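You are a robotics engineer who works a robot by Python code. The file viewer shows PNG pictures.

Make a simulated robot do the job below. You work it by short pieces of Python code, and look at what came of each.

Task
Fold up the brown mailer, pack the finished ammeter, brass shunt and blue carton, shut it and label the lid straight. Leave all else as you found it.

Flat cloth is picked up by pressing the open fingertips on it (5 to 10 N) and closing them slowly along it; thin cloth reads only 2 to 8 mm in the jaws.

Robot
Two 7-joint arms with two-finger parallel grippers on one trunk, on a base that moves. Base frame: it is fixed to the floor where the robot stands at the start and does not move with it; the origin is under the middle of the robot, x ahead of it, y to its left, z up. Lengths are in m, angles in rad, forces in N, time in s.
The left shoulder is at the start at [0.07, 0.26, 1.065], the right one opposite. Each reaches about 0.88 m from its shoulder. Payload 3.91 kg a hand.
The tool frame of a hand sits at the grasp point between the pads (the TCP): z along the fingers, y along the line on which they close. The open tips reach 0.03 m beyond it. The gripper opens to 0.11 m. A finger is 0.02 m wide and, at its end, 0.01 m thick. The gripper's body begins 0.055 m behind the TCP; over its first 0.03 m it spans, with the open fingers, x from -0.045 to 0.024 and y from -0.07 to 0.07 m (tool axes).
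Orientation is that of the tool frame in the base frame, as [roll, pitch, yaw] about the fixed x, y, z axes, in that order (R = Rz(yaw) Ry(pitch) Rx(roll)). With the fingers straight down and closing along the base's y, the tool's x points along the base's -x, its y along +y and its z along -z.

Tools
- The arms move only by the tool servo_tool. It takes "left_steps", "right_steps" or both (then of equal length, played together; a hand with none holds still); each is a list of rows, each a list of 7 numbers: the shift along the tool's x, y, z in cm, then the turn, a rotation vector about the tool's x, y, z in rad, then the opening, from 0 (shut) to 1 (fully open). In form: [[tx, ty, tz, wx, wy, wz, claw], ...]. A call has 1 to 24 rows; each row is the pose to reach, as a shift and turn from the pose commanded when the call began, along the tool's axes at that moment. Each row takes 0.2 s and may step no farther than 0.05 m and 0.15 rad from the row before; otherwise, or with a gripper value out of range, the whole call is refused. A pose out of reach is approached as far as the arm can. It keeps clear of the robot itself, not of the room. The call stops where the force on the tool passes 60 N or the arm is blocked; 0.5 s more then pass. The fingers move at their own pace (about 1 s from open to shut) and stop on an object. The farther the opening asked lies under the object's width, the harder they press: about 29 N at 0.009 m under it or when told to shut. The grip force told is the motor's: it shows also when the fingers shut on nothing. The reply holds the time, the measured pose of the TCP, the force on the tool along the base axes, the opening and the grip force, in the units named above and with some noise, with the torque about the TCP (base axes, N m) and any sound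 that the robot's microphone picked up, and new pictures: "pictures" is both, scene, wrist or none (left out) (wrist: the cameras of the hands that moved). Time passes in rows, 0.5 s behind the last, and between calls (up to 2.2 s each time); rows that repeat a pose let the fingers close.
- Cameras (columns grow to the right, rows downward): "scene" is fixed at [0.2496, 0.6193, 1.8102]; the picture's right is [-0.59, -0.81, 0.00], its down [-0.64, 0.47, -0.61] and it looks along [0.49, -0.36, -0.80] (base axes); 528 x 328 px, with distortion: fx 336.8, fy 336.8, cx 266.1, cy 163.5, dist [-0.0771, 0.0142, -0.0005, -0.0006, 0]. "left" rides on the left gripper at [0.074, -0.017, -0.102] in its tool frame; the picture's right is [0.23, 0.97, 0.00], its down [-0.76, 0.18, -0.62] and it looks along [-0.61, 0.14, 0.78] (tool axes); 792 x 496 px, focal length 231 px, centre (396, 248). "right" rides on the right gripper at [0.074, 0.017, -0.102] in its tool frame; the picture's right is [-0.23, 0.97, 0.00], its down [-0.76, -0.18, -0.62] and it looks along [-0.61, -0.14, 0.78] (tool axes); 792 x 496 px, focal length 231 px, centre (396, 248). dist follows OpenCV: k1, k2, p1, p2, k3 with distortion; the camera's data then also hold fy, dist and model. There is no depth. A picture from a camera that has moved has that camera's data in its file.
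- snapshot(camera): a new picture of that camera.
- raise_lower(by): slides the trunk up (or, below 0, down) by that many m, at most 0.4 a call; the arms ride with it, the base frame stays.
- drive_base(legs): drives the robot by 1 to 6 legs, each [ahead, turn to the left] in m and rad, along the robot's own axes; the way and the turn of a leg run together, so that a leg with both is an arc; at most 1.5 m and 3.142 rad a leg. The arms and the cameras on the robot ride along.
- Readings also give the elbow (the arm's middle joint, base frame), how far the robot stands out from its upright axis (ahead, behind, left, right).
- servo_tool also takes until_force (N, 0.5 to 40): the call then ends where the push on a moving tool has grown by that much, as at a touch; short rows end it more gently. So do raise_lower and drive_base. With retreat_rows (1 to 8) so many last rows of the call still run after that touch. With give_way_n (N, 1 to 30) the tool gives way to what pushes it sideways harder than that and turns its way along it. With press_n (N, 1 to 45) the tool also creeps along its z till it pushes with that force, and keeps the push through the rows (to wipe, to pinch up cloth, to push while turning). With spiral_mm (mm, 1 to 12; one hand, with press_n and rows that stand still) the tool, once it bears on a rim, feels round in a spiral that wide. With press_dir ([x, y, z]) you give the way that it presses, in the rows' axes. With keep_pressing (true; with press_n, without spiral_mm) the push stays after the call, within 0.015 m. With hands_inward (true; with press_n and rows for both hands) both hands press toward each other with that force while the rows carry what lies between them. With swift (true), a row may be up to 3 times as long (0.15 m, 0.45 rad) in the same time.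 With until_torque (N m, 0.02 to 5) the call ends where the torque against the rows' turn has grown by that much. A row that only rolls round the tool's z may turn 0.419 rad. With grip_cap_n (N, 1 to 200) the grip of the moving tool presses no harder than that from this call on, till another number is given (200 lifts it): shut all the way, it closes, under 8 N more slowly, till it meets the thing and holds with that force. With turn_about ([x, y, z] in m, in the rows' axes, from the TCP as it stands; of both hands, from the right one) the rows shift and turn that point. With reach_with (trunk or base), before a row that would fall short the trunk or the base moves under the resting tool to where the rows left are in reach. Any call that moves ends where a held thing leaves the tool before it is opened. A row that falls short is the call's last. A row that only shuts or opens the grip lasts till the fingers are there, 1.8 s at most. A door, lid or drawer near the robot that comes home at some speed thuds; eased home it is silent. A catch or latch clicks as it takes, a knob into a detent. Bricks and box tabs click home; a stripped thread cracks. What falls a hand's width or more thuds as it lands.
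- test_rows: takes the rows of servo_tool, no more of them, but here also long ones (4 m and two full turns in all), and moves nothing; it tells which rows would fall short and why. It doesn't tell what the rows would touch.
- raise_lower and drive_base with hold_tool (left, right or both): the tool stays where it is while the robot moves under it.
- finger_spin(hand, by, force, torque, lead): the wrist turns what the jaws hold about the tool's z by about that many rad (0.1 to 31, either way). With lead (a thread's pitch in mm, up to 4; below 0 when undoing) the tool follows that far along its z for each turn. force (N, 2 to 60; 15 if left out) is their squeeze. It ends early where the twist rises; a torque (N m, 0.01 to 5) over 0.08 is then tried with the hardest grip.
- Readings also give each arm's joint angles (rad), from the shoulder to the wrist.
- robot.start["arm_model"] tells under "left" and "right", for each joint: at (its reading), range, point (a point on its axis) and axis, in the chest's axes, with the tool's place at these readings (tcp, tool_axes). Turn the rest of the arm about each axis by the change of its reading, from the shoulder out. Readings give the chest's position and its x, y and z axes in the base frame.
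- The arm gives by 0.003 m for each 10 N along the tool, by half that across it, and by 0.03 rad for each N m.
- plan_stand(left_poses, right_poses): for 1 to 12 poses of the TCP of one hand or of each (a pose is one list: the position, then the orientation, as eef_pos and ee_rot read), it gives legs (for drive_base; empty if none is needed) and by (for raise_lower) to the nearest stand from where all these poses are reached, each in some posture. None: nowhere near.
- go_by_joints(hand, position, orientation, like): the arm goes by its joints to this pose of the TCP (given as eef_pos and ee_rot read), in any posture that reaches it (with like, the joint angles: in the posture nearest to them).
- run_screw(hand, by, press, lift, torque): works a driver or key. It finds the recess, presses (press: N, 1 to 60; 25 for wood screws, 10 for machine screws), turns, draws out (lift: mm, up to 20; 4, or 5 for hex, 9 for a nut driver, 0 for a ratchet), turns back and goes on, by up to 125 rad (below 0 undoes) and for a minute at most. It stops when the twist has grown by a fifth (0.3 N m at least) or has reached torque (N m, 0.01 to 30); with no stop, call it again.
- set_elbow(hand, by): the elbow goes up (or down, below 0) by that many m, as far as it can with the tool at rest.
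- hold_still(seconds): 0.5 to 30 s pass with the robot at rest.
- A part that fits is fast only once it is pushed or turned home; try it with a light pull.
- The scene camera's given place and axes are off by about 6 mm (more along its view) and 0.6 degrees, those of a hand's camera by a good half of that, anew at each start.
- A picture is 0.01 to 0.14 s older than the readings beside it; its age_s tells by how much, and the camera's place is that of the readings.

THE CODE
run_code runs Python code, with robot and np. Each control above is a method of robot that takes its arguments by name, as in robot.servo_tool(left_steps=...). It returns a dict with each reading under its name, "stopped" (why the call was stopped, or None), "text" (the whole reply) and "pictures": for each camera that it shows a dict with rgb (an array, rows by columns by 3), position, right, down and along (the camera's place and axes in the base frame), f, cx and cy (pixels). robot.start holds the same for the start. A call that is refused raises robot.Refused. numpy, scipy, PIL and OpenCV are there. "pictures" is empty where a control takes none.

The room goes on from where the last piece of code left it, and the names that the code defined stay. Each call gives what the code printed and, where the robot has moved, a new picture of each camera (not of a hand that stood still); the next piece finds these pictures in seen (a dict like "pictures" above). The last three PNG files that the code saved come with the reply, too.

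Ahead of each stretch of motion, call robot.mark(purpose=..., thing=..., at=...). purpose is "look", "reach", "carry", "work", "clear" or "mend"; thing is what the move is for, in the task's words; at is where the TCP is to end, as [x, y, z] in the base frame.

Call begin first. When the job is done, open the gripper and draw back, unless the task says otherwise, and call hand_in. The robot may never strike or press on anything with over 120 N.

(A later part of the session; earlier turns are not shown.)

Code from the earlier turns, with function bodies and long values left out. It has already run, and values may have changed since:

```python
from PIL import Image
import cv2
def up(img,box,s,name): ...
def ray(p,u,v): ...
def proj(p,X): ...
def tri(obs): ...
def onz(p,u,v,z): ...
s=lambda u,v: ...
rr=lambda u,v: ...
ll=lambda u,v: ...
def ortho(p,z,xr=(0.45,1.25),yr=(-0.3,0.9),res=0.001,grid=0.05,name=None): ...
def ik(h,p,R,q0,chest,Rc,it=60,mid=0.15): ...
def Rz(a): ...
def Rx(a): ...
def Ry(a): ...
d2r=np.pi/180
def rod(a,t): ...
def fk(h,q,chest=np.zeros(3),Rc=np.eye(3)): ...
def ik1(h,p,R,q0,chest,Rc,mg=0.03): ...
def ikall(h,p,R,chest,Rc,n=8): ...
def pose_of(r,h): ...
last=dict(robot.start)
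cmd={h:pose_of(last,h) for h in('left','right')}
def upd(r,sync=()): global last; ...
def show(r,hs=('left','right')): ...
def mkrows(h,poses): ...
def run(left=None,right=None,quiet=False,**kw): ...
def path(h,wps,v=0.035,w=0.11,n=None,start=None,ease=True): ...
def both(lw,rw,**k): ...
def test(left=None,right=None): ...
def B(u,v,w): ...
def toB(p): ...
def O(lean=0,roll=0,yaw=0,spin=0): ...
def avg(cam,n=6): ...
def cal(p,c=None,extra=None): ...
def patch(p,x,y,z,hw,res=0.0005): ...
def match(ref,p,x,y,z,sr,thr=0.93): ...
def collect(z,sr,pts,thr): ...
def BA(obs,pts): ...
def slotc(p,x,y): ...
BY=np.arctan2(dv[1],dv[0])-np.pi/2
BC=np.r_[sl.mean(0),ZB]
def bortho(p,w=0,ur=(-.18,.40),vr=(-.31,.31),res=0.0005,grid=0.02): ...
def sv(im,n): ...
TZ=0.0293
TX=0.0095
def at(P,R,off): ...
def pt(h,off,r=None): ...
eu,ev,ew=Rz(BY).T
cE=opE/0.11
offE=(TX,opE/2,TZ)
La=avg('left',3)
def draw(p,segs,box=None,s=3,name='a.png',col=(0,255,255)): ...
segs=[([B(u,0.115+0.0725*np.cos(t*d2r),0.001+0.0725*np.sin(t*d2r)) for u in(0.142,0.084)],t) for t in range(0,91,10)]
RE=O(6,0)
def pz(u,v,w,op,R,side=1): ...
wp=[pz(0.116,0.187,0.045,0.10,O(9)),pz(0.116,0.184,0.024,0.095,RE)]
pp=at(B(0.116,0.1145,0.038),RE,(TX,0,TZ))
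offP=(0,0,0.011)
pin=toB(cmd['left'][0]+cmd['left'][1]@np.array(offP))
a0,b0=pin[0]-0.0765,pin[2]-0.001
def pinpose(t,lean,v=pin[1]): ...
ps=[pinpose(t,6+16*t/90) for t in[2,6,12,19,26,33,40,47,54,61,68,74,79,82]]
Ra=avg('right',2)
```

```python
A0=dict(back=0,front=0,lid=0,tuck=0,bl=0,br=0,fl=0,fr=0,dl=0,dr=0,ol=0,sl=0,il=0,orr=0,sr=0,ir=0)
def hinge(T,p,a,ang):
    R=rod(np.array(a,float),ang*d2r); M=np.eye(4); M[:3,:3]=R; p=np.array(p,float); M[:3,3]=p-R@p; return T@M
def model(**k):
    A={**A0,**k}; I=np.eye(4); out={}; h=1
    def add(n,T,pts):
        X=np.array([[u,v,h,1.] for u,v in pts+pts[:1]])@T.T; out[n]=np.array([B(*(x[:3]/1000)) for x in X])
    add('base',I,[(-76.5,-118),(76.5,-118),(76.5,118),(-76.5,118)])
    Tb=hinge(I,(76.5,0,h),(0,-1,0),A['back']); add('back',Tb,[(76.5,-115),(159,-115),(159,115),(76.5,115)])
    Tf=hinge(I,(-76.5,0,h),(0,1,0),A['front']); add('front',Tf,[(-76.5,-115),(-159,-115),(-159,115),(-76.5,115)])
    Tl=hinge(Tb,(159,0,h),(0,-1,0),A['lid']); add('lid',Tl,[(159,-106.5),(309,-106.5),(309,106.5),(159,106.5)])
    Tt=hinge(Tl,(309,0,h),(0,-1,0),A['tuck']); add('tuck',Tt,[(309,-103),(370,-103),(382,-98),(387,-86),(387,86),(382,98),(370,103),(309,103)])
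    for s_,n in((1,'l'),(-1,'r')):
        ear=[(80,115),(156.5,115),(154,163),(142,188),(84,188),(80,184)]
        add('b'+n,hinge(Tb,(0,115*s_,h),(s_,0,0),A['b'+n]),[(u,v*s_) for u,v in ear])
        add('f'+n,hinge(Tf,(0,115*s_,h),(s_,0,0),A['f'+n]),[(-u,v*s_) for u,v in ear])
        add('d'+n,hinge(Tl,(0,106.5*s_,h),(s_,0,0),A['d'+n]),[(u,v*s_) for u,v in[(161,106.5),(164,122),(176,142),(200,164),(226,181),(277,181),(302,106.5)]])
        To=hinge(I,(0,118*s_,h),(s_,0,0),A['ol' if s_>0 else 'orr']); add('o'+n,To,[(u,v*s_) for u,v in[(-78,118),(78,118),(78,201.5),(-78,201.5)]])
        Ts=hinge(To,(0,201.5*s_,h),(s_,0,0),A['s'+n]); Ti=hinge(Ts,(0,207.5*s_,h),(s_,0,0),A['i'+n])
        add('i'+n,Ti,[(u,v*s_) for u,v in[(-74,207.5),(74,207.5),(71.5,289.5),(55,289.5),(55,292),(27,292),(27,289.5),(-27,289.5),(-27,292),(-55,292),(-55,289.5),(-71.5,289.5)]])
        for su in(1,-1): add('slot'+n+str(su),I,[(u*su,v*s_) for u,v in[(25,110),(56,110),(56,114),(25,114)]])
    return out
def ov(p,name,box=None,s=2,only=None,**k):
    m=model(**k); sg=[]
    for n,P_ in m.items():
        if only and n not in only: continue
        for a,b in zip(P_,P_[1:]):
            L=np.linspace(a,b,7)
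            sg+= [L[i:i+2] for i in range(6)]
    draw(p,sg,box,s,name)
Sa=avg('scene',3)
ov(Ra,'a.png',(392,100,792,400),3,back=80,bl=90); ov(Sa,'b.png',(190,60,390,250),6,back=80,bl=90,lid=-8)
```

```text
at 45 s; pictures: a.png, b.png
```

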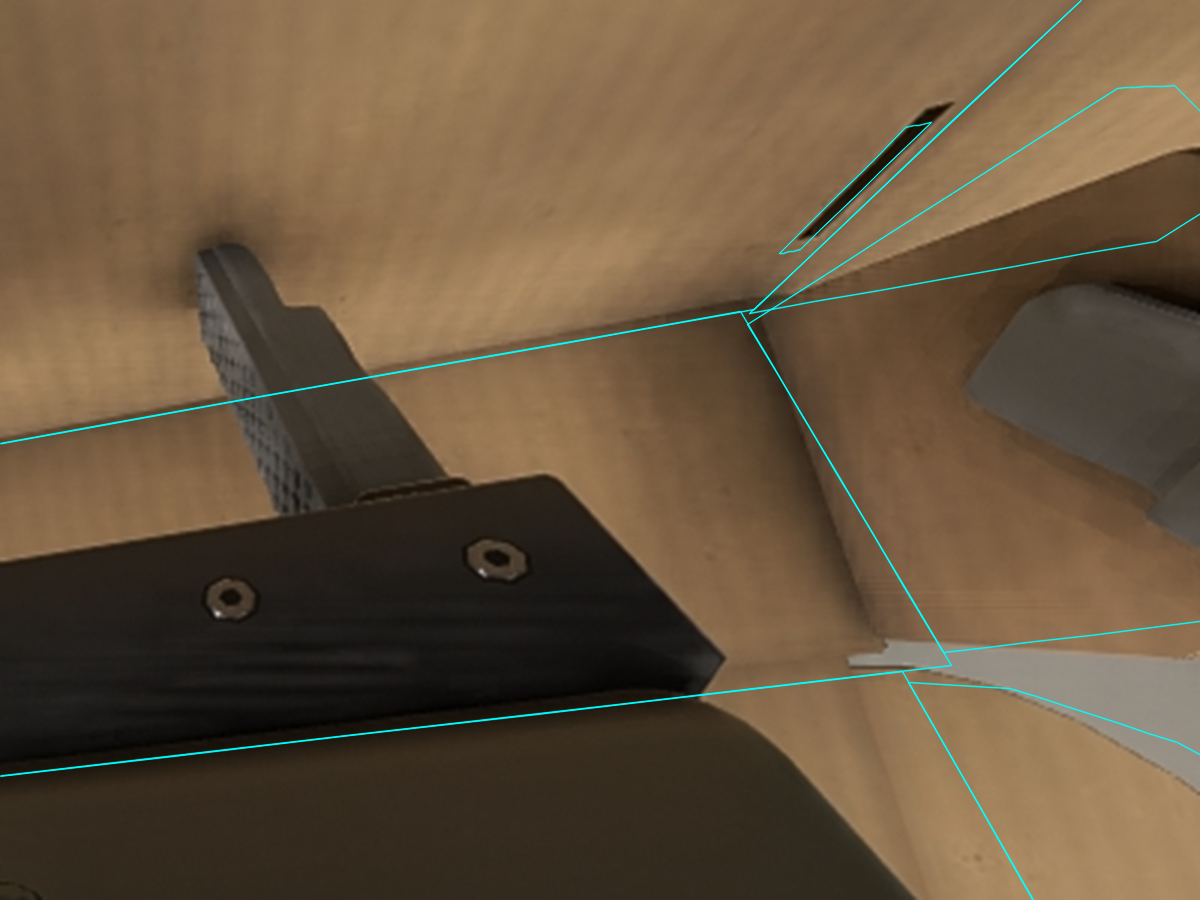

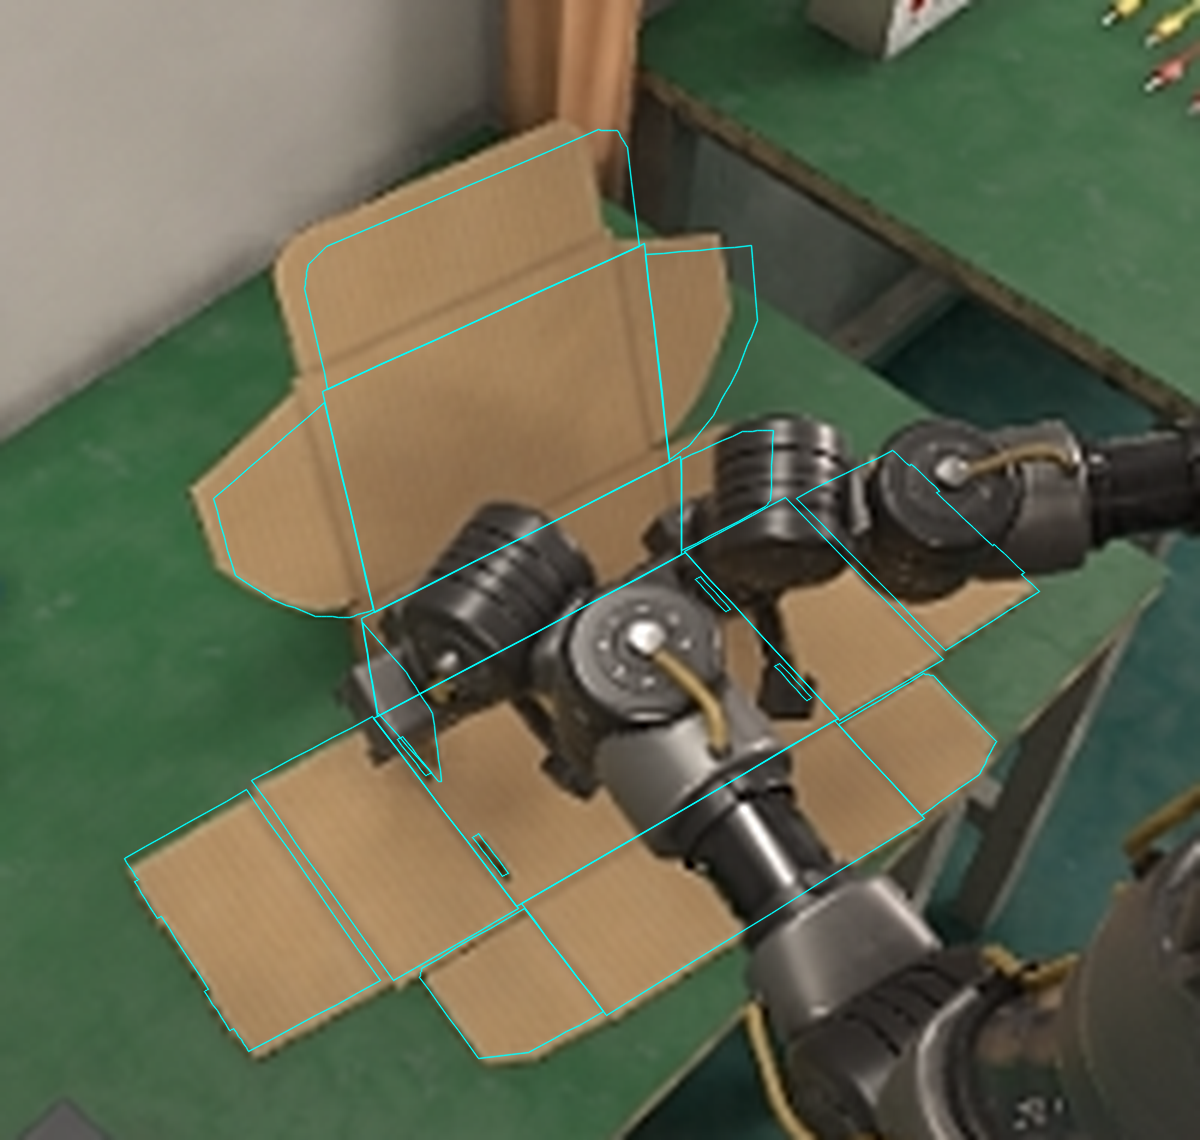

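```python
r=robot.hold_still(seconds=2); upd(r); show(r)
Rb=avg('right',3); La=avg('left',3)
print(np.abs(Rb['rgb'].astype(int)-Ra['rgb'])[130:340,640:].mean(), np.abs(Rb['rgb'].astype(int)-Ra['rgb'])[130:340,640:].max())
sv(bortho(cal(La),w=0.0012,ur=(-0.1,.10),vr=(-0.05,0.31),res=0.0003),'a.png')
sv(bortho(cal(Rb),w=0.0012,ur=(-0.1,.10),vr=(-0.22,0.14),res=0.0003),'b.png')
ov(Rb,'c.png',(392,100,792,400),3,back=70,bl=90)
```

```text
t 46.9 stopped: None
 left: p [0.7716 0.2368 0.8694] err mm [2.6 1.3 1.4] rot err 0.011 F [1.4, 3.0, 5.9] M [0.06, -0.13, 0.15] w 0.0029 g 9.8 q [ 0.2  -0.14 -0.26  1.49  0.45 -1.33 -0.4 ]
 right: p [0.7542 0.0639 0.8341] err mm [-0.1  1.2  7.3] rot err 0.010 F [-1.0, -2.8, 25.9] M [-0.21, 0.03, 0.3] w 0.0798 g 0.4 q [ 0.34  0.03 -0.9   1.35  0.15 -1.38  0.95]
1.8733395989974937 98
at 47 s; pictures: scene, a.png, b.png, c.png
```

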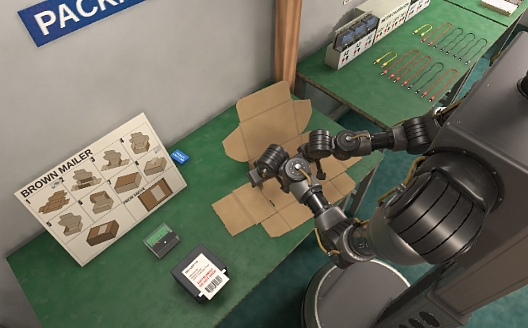

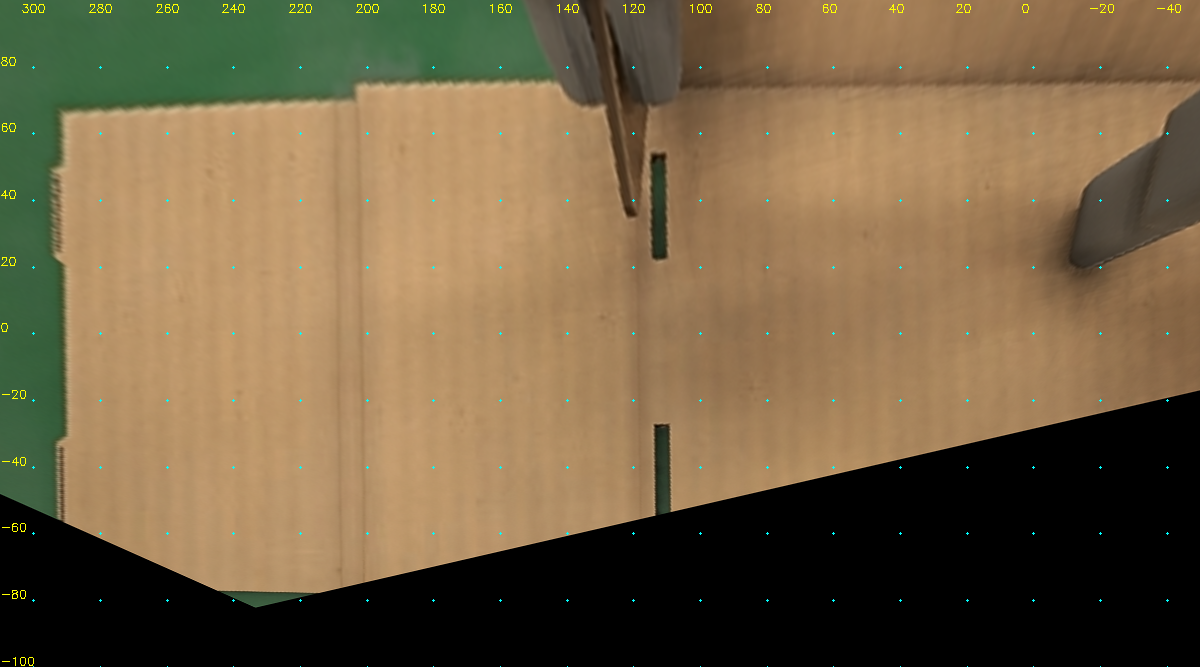

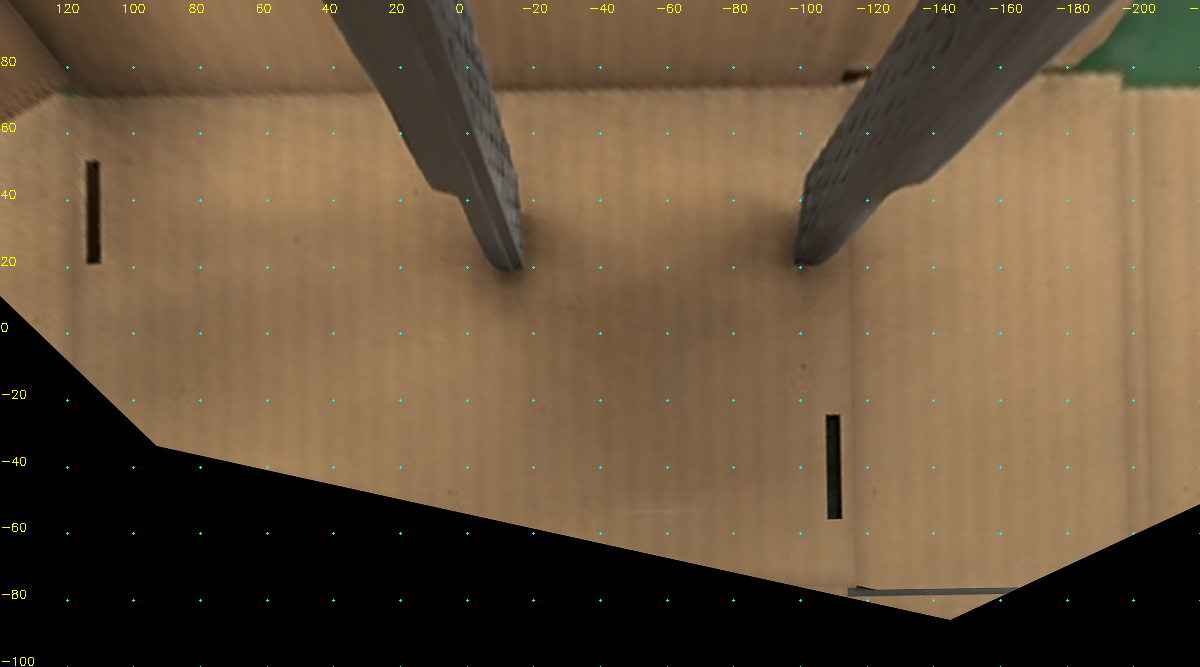

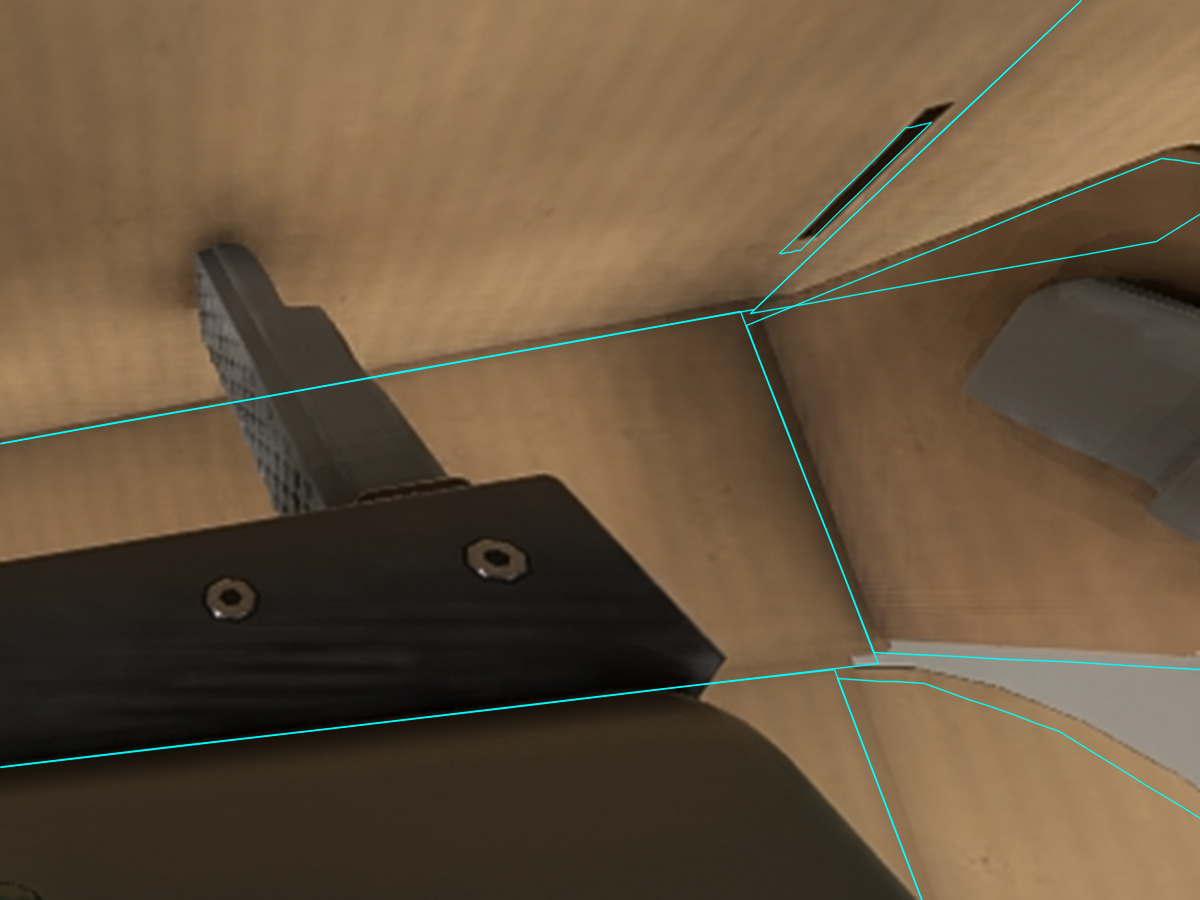

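```python
def pinp(u,w,lean,v=0.1145): R=O(lean); return (at(B(u,v,w),R,offP),R,0.0)
ps=[pinp(0.0215,0.052,23),pinp(0.017,0.046,24),pinp(0.014,0.040,24),pinp(0.012,0.034,22),pinp(0.012,0.029,18),pinp(0.013,0.025,14),pinp(0.014,0.022,11)]
robot.mark(purpose='work',thing='brown mailer',at=ps[-1][0].tolist())
r=run(left=ps); print(last['right_wrist_force'], pt('left',(TX,0,TZ)))
Rb=avg('right',2); ov(Rb,'a.png',(392,60,792,400),3,back=90,bl=90)
```

```text
t 48.8 stopped: None
 left: p [0.7564 0.2383 0.8381] err mm [-1.   2.1  3. ] rot err 0.009 F [-5.8, 1.7, 8.4] M [0.16, -0.13, 0.08] w 0.003 g 10.0 q [ 0.26 -0.13 -0.28  1.34  0.4  -1.42 -0.31]
  > left joints allow a turn about the tool's z of: [5.585, -0.175]
[0.3, -2.9, 24.8] [0.0071 0.1164 0.0052]
at 49 s; pictures: scene, left, a.png
```

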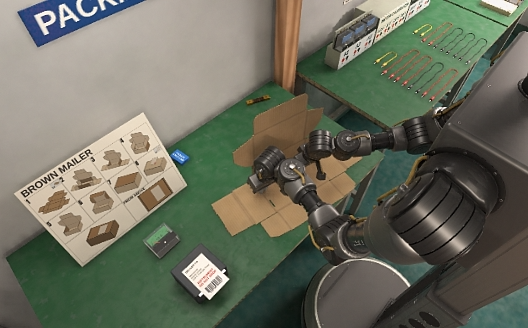

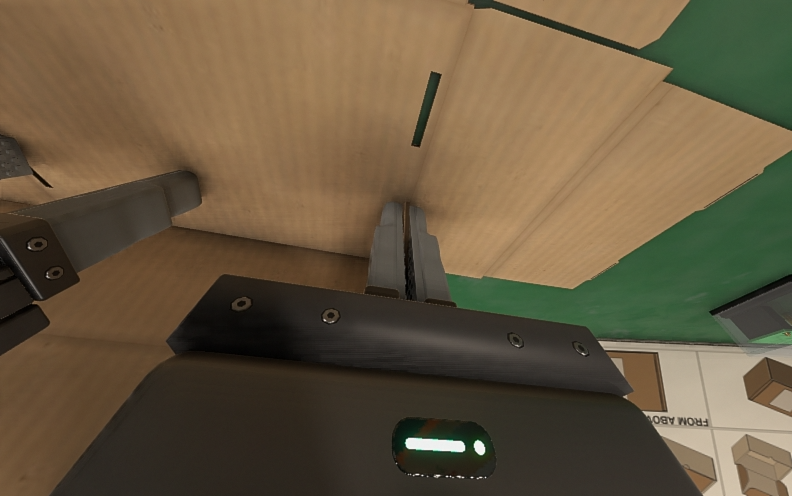

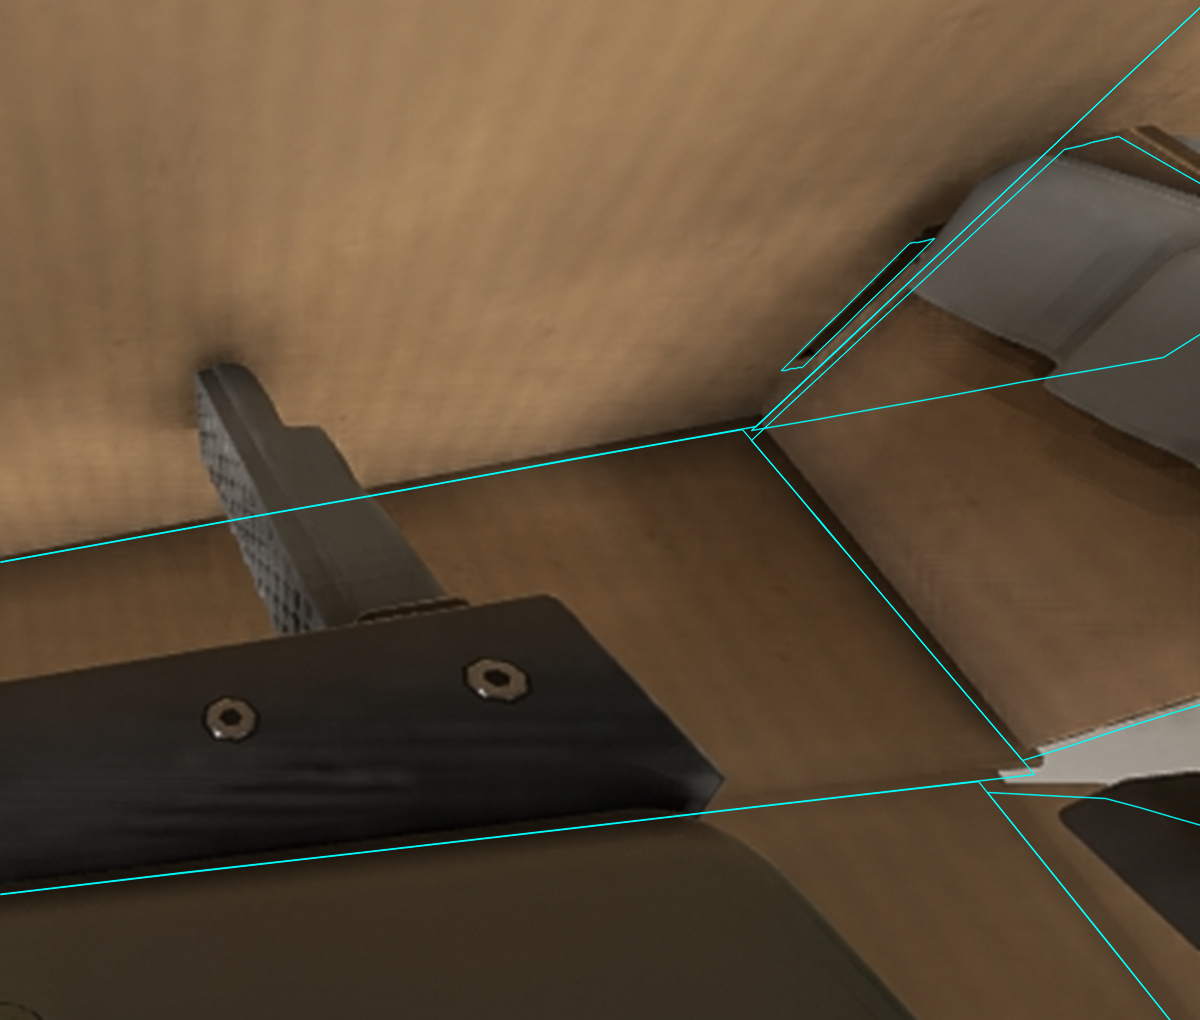

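```python
RL=O(10); pL=pinp(0.012,0.019,10,0.1155)
robot.mark(purpose='work',thing='brown mailer',at=pL[0].tolist())
r=run(left=[pL]*7,press_n=30,press_dir=(RL.T@[0,0,-1]).tolist(),keep_pressing=True,grip_cap_n=16)
print('L tip',pt('left',(TX,0,TZ)))
RF=O(0); offF=(-TX,0,TZ)
wp=[(cmd['right'][0]+[-0.01,0,0.03],O(18),0.7),(at(B(-0.12,-0.04,0.04),O(6),offF),O(6),0.25),(at(B(-0.168,-0.03,0.018),RF,offF),RF,0.0),(at(B(-0.168,-0.03,0.005),RF,offF),RF,0.0)]
psR=path('right',wp,v=0.03)
arc=[(at(B(-0.078-0.08*np.cos(t*d2r),-0.03,0.001+0.08*np.sin(t*d2r)),RF,offF),RF,0.) for t in range(0,146,12)]
test(right=psR[::2]+arc)
```

```text
t 50.3 stopped: None
 left: p [0.7553 0.2379 0.8336] err mm [-2.   0.6  9.1] rot err 0.000 F [-7.7, 3.6, 30.3] M [0.19, -0.13, 0.02] w 0.0029 g 17.2 q [ 0.26 -0.13 -0.27  1.32  0.39 -1.4  -0.32]
  > left joints allow a turn about the tool's z of: [5.585, 0.0]
L tip [0.006  0.1159 0.0007]
right hand would fall short: row 17, 18 (row 17: the arm would meet the robot's body; short by 0.015 m and 0.0 rad; another posture of the arm reaches the last pose; with reach_with the robot looks for a place from which the rows are in reach)
at 50 s; pictures: scene, left
```

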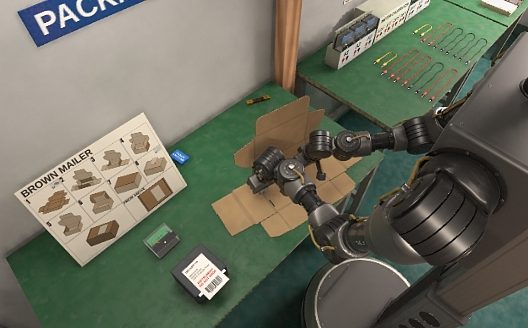

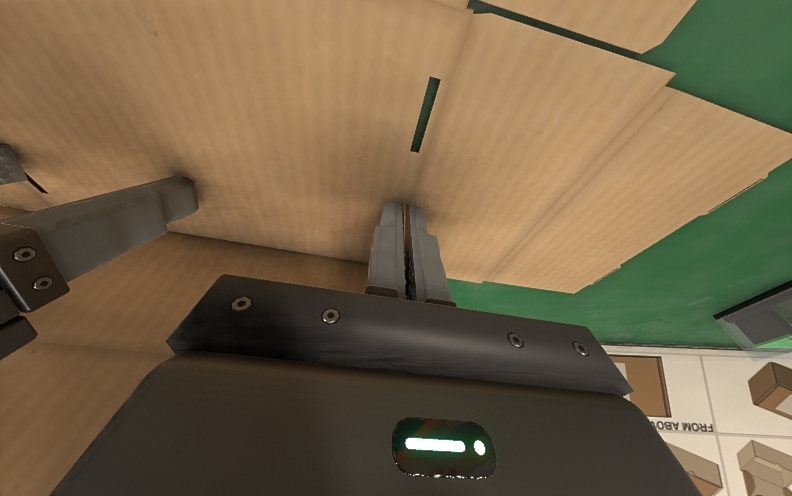

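```python
for v in(-0.035,-0.042,-0.05):
  for ln in (0,10):
    arc=[(at(B(-0.078-0.08*np.cos(t*d2r),v,0.001+0.08*np.sin(t*d2r)),O(ln*max(0,t-60)/84),offF),O(ln*max(0,t-60)/84),0.) for t in range(0,146,12)]
    print(v,ln,end=' '); test(right=psR[::2]+arc)
print(len(psR[::2]))
```

```text
-0.035 0 right hand would fall short: row 17, 18 (row 17: the arm would meet the robot's body; short by 0.008 m and 0.0 rad; another posture of the arm reaches the last pose; with reach_with the robot looks for a place from which the rows are in reach)
-0.035 10 every row is in reach
-0.042 0 right hand would fall short: row 18 (row 18: the arm would meet the robot's body; short by 0.017 m and 0.0 rad; another posture of the arm reaches the last pose; with reach_with the robot looks for a place from which the rows are in reach)
-0.042 10 every row is in reach
-0.05 0 right hand would fall short: row 18 (row 18: the arm would meet the robot's body; short by 0.017 m and 0.0 rad; another posture of the arm reaches the last pose; with reach_with the robot looks for a place from which the rows are in reach)
-0.05 10 every row is in reach
5
at 50 s; pictures: scene
```

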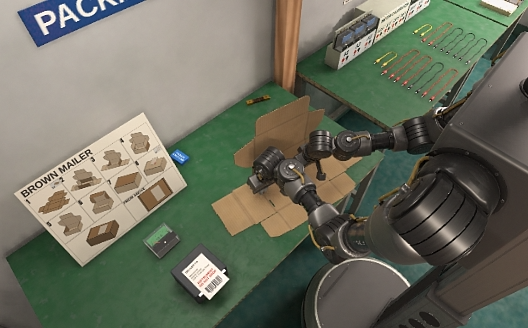

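```python
vF=-0.038
wp=[(cmd['right'][0]+[-0.008,0,0.03],O(18),0.7),(at(B(-0.12,-0.045,0.04),O(6),offF),O(6),0.25),(at(B(-0.167,vF,0.018),RF,offF),RF,0.0),(at(B(-0.167,vF,0.004),RF,offF),RF,0.0)]
robot.mark(purpose='reach',thing='brown mailer',at=wp[-1][0].tolist())
r=run(right=path('right',wp,v=0.03)); print(pt('right',offF),last['left_wrist_force'])
Ra=avg('right',3); La=avg('left',3)
sv(bortho(cal(Ra),w=0.0012,ur=(-0.2,.08),vr=(-0.22,0.18),res=0.0003),'a.png')
sv(bortho(cal(La),w=0.0012,ur=(-0.12,.08),vr=(-0.1,0.3),res=0.0003),'b.png')
```

```text
t 53.5 stopped: None
 right: p [0.5588 0.0956 0.8321] err mm [-1.1 -0.1 -3.5] rot err 0.007 F [0.1, -0.3, 0.3] M [0.0, -0.02, 0.01] w 0.0 g 21.8 q [ 0.06 -0.06 -0.91  1.59  0.19 -1.68  0.96]
  > right joints allow a turn about the tool's z of: [2.443, -2.094]
[-0.1683 -0.0382  0.0005] [-10.1, 3.3, 29.6]
at 54 s; pictures: scene, right, a.png, b.png
```

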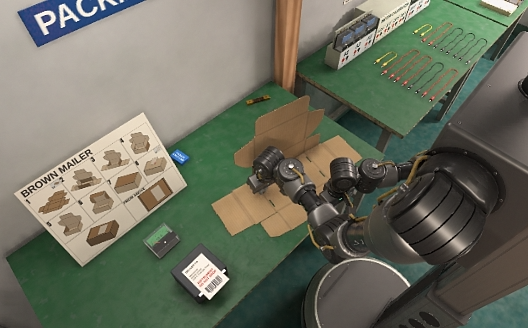

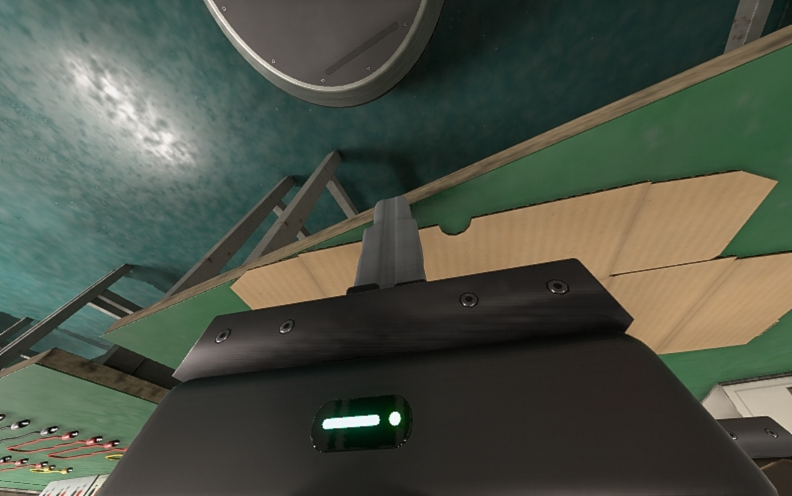

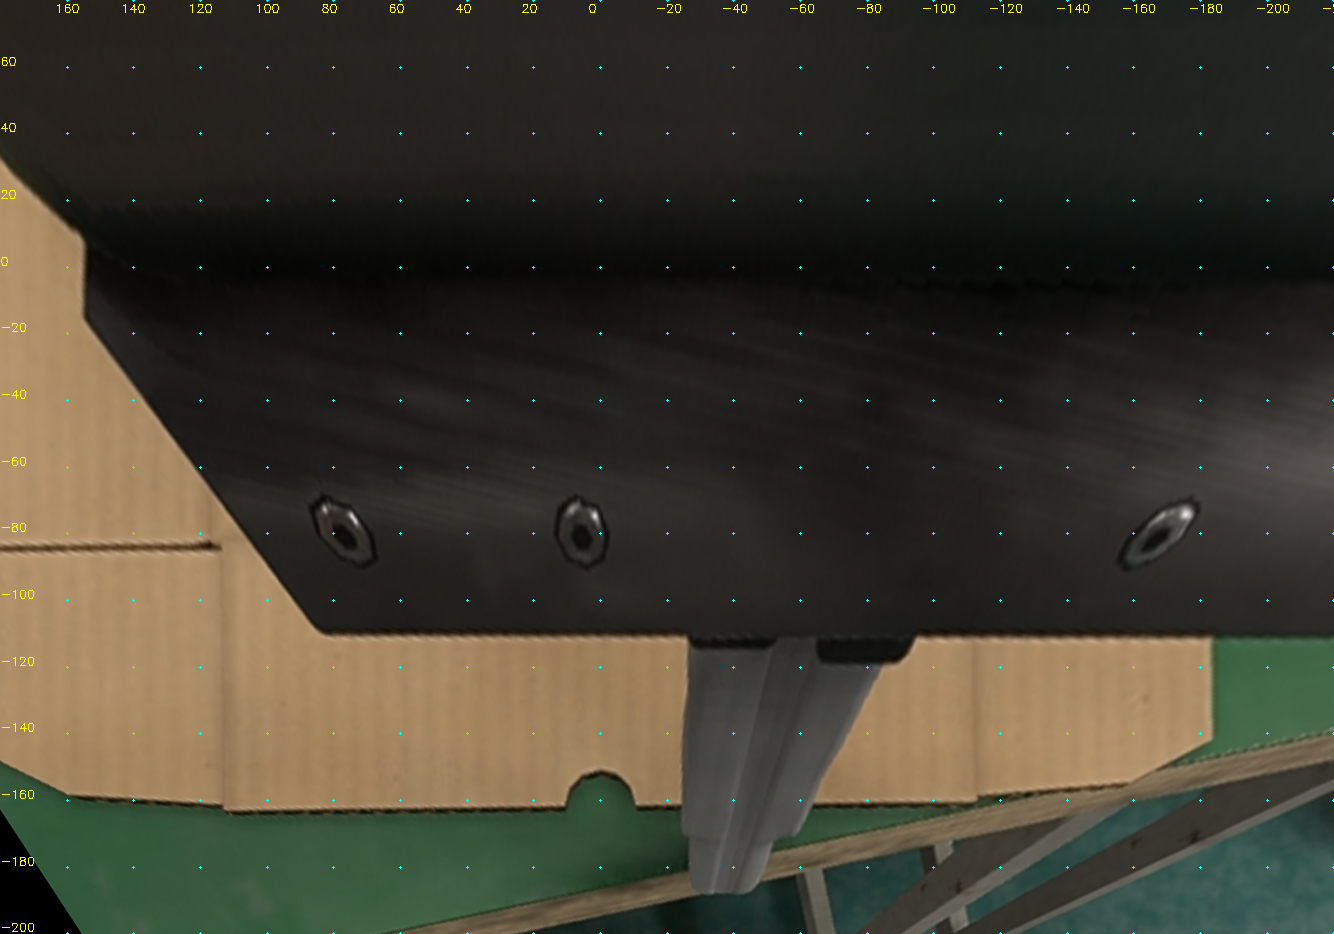

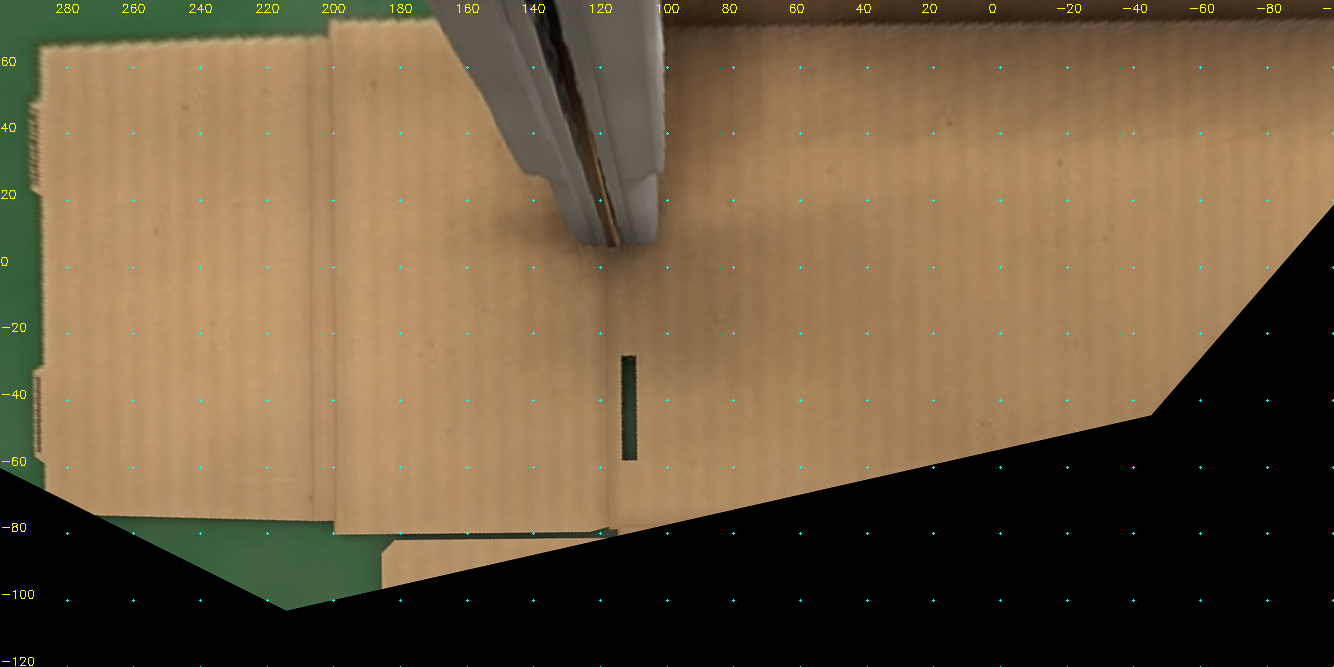

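```python
def setbox(du,dv,dyaw):
    global BC,BY,eu,ev,ew
    BC=B(du,dv,0); BY+=dyaw*d2r; eu,ev,ew=Rz(BY).T
setbox(-0.0025,0,0.7)
def sync(h): upd(last,(h,))
p0,R0_=cmd['left']; pn=p0+[-0.005,0.001,0]
robot.mark(purpose='work',thing='brown mailer',at=pn.tolist())
r=run(left=[(pn,R0_,0.0)]*3,press_n=30,press_dir=(R0_.T@[0,0,-1]).tolist(),keep_pressing=True,grip_cap_n=30)
sync('right'); RF=O(0)
ps=[(at(B(-0.164,vF,w),RF,offF),RF,0.) for w in np.arange(-0.001,-0.0075,-0.001)]
robot.mark(purpose='reach',thing='brown mailer',at=ps[-1][0].tolist())
r=run(right=ps,until_force=3); print(pt('right',offF))
```

```text
t 54.3 stopped: None
 left: p [0.7557 0.2379 0.8335] err mm [-0.6  0.2  8.4] rot err 0.000 F [1.1, 1.0, 28.5] M [0.16, 0.1, 0.05] w 0.0024 g 29.2 q [ 0.26 -0.13 -0.28  1.33  0.39 -1.41 -0.32]
  > left joints allow a turn about the tool's z of: [5.585, 0.0]
t 55.8 stopped: stopped in row 5 (right hand): the force on the tool changed by as much as was asked; the commanded pose now lies on the row's line, as far along as the tool got
 right: p [0.562  0.0932 0.8306] err mm [-0.1 -0.1  0.5] rot err 0.000 F [-0.9, -0.4, 1.6] M [-0.05, 0.0, 0.0] w 0.0 g 22.2 q [ 0.07 -0.05 -0.92  1.58  0.18 -1.67  0.96]
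  > right joints allow a turn about the tool's z of: [2.443, -2.269]
  > stopped in row 5 (right hand): the force on the tool changed by as much as was asked; the commanded pose now lies on the row's line, as far along as the tool got
[-0.1627 -0.0384 -0.001 ]
at 56 s; pictures: scene
```

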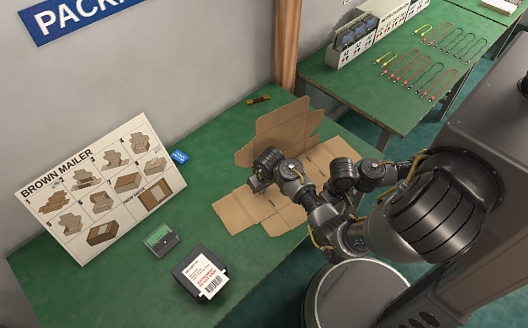

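```python
ps=[(at(B(u,vF,-0.0027),RF,offF),RF,0.) for u in(-0.160,-0.157,-0.154,-0.1525)]
robot.mark(purpose='work',thing='brown mailer',at=ps[-1][0].tolist())
r=run(right=ps); print(pt('right',offF),last['left_wrist_force'],last['left_moment'])
Ra=avg('right',2); sv(bortho(cal(Ra),w=0.0005,ur=(-0.2,-.1),vr=(-0.22,0.18),res=0.0003),'a.png')
```

```text
t 57.0 stopped: None
 right: p [0.5672 0.0927 0.8306] err mm [-5.  -0.3  1.7] rot err 0.010 F [-11.8, -1.8, 5.0] M [-0.01, 0.29, -0.01] w 0.0 g 22.0 q [ 0.07 -0.07 -0.88  1.57  0.18 -1.68  0.92]
  > right joints allow a turn about the tool's z of: [2.269, -2.269]
[-0.1577 -0.0386 -0.0011] [3.9, 2.2, 30.3] [0.11, 0.27, 0.09]
at 57 s; pictures: scene, right, a.png
```

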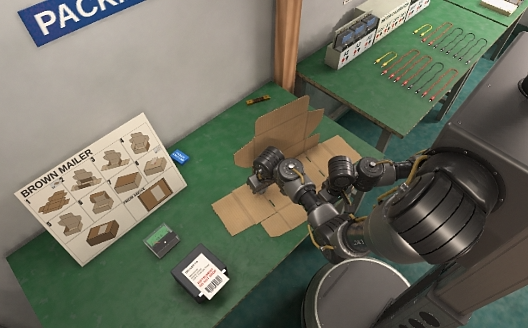

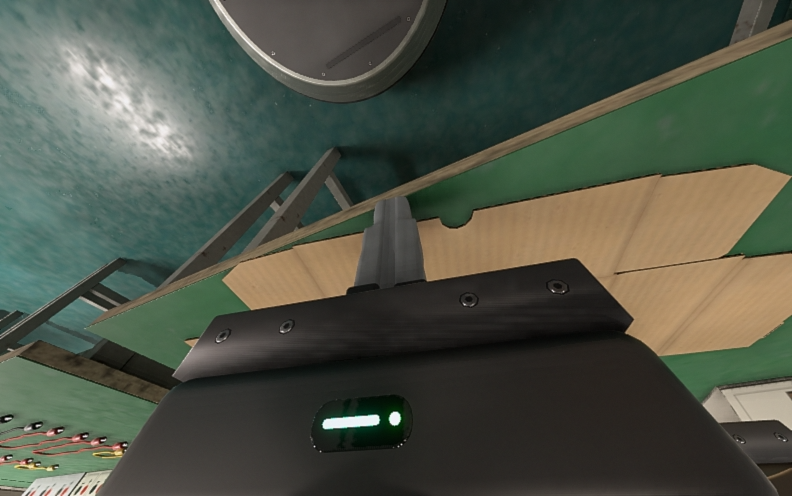

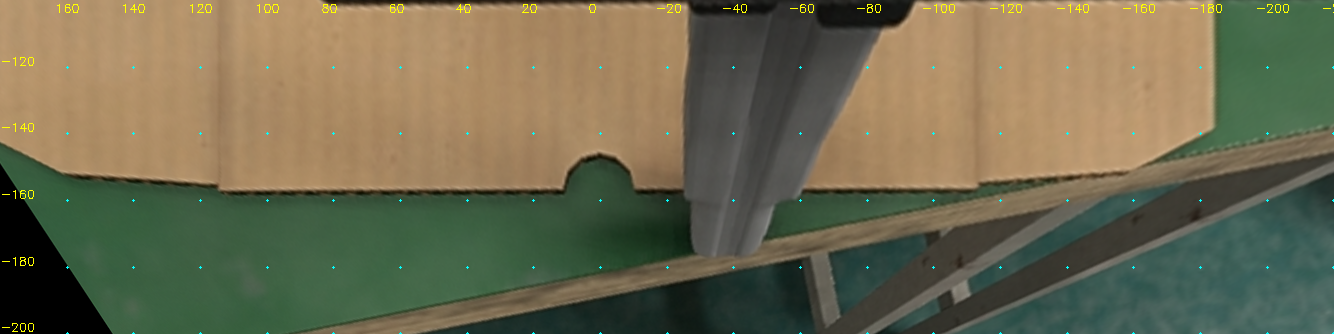

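```python
def fpose(t,N=8.0,dr=0):
    a=t*d2r; T=2.4*min(t/42,1); Fu=N*np.cos(a)+T*np.sin(a); Fw=-N*np.sin(a)+T*np.cos(a)
    R=O(10*max(0,t-60)/80); r_=0.0825+dr
    return (at(B(-0.0765-r_*np.cos(a)+Fu*0.0006,vF,0.0003+r_*np.sin(a)+Fw*0.00038-0.001*max(0,1-t/20)),R,offF),R,0.)
ps=[fpose(t,N=np.interp(t,[0,20,100,134],[9.5,8.5,8,5])) for t in[1,6,13,21,30,39,48,57,66,75,84,93,102,110,118,125,130,133,134]]
robot.mark(purpose='work',thing='brown mailer',at=ps[-1][0].tolist())
r=run(right=ps,pictures='both'); print(pt('right',offF),last['left_wrist_force'],last['left_moment'])
```

```text
t 61.3 stopped: None
 right: p [0.7007 0.0868 0.8879] err mm [1.  0.2 0.6] rot err 0.003 F [0.1, 0.8, 0.1] M [0.01, -0.01, 0.0] w 0.0 g 21.7 q [ 0.28 -0.07 -0.79  1.53  0.15 -1.7   0.85]
  > right joints allow a turn about the tool's z of: [0.698, -1.92]
[-0.0193 -0.0377  0.0582] [1.8, 2.4, 29.6] [0.1, 0.27, 0.16]
at 61 s; pictures: scene, right
```

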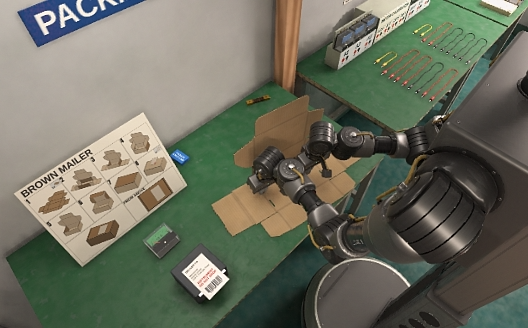

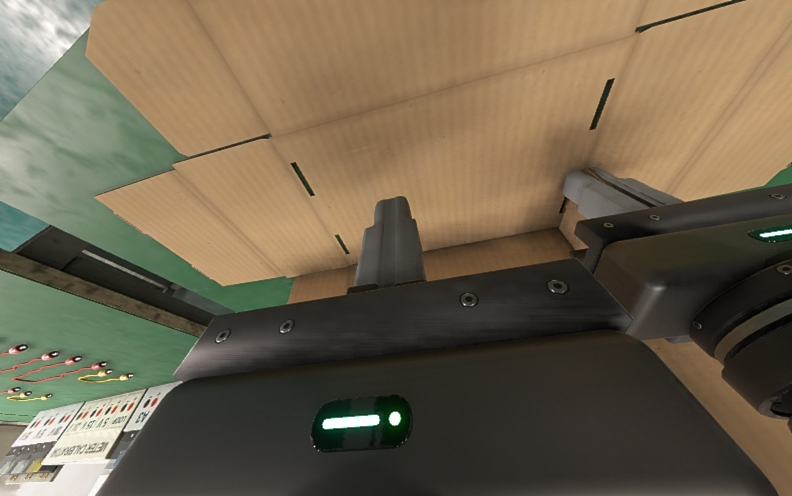

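```python
Ra=avg('right',3); La=avg('left',3)
ov(Ra,'a.png',(0,0,792,330),2,back=90,bl=90)
sv(bortho(cal(Ra),w=0.0005,ur=(-0.2,.1),vr=(-0.31,0.18),res=0.0004),'b.png')
sv(bortho(cal(La),w=0.0005,ur=(-0.12,.08),vr=(-0.1,0.3),res=0.0003),'c.png')
```

```text
at 61 s; pictures: a.png, b.png, c.png
```

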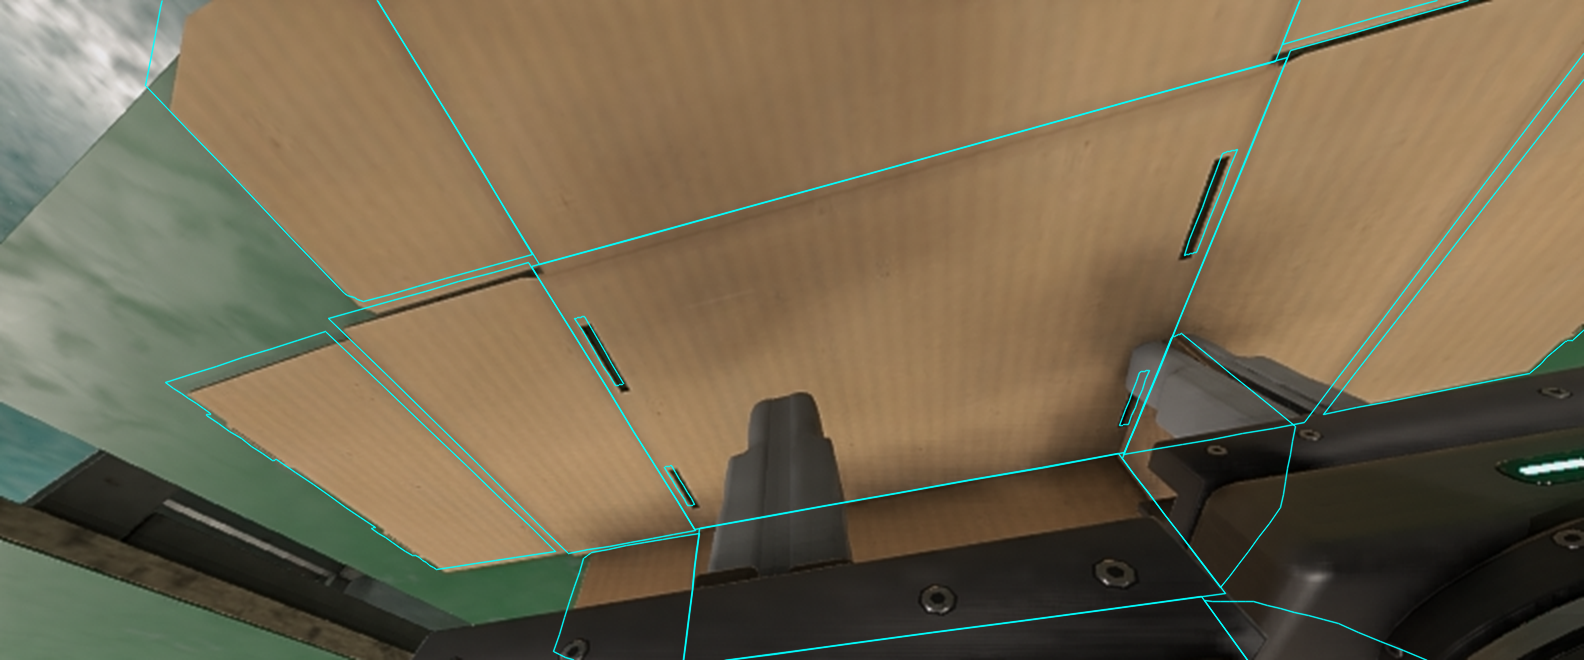

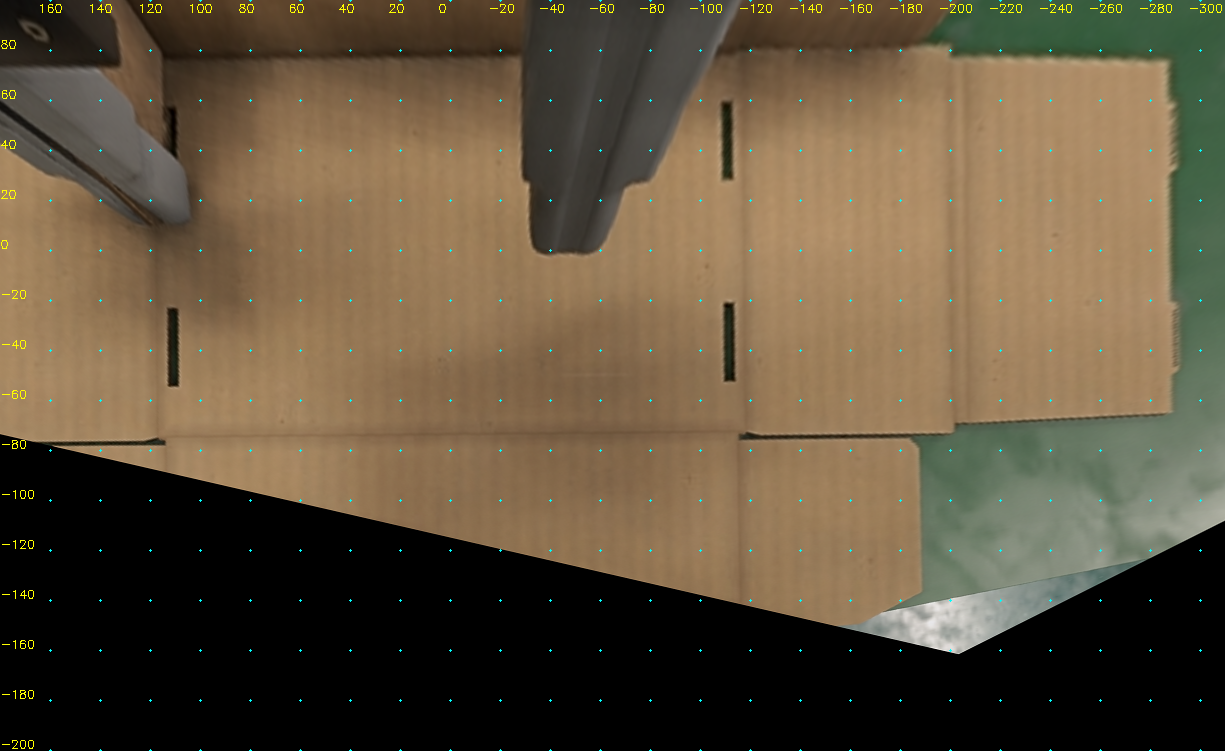

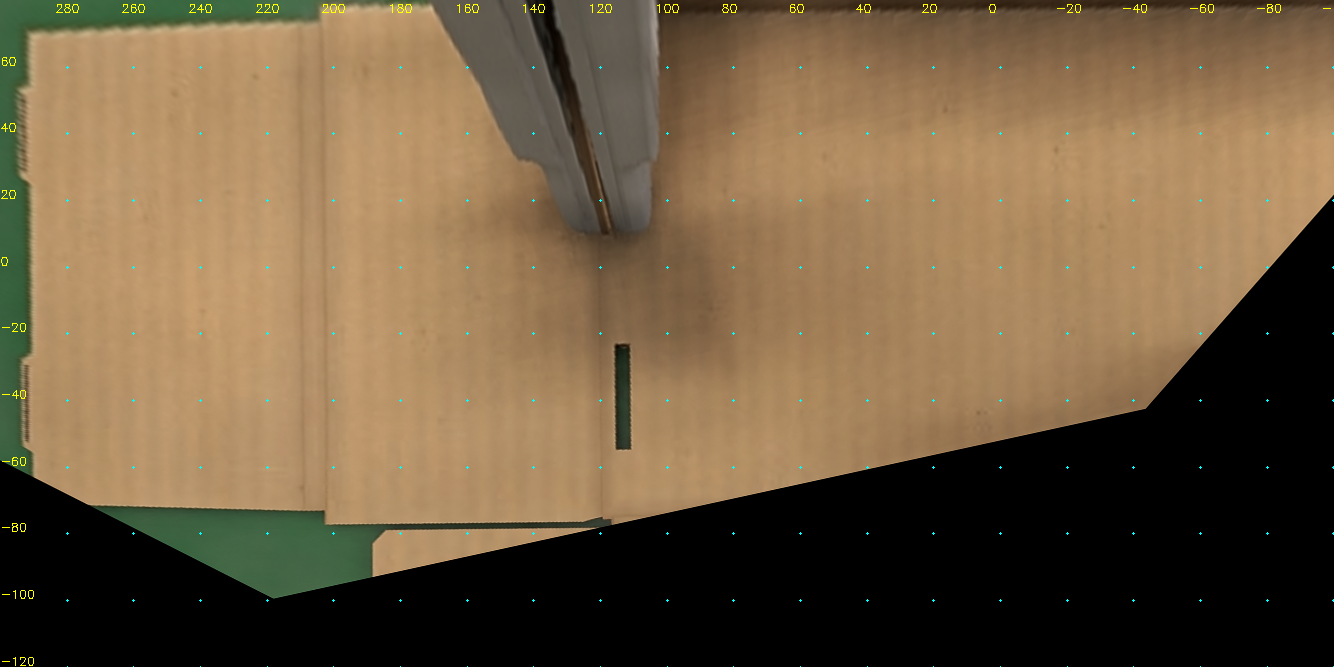

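```python
setbox(0.002,0.0005,0.5)
sync('right'); vF=-0.06
RS=O(50)
wp=[(at(B(-0.10,-0.05,0.05),O(30),offF),O(30),0.),(at(B(-0.168,vF,0.022),RS,offF),RS,0.)]
psR=path('right',wp,v=0.03)
def shov(t,s_=0.015):
    a=t*d2r; R=O(np.interp(t,[0,45,134],[50,50,25]))
    if t<=40: P_=B(-0.0765-0.0825*np.cos(a),vF,-0.001+0.0825*np.sin(a))+s_*R[:,2]
    else: P_=B(-0.0765-0.0675*np.cos(a)-0.0015*np.sin(a),vF,0.0005+0.0675*np.sin(a)-0.0015*np.cos(a))
    return (at(P_,R,offF),R,0.)
test(right=psR+[shov(t) for t in range(20,141,10)])
```

```text
every row is in reach
at 61 s; pictures: scene
```

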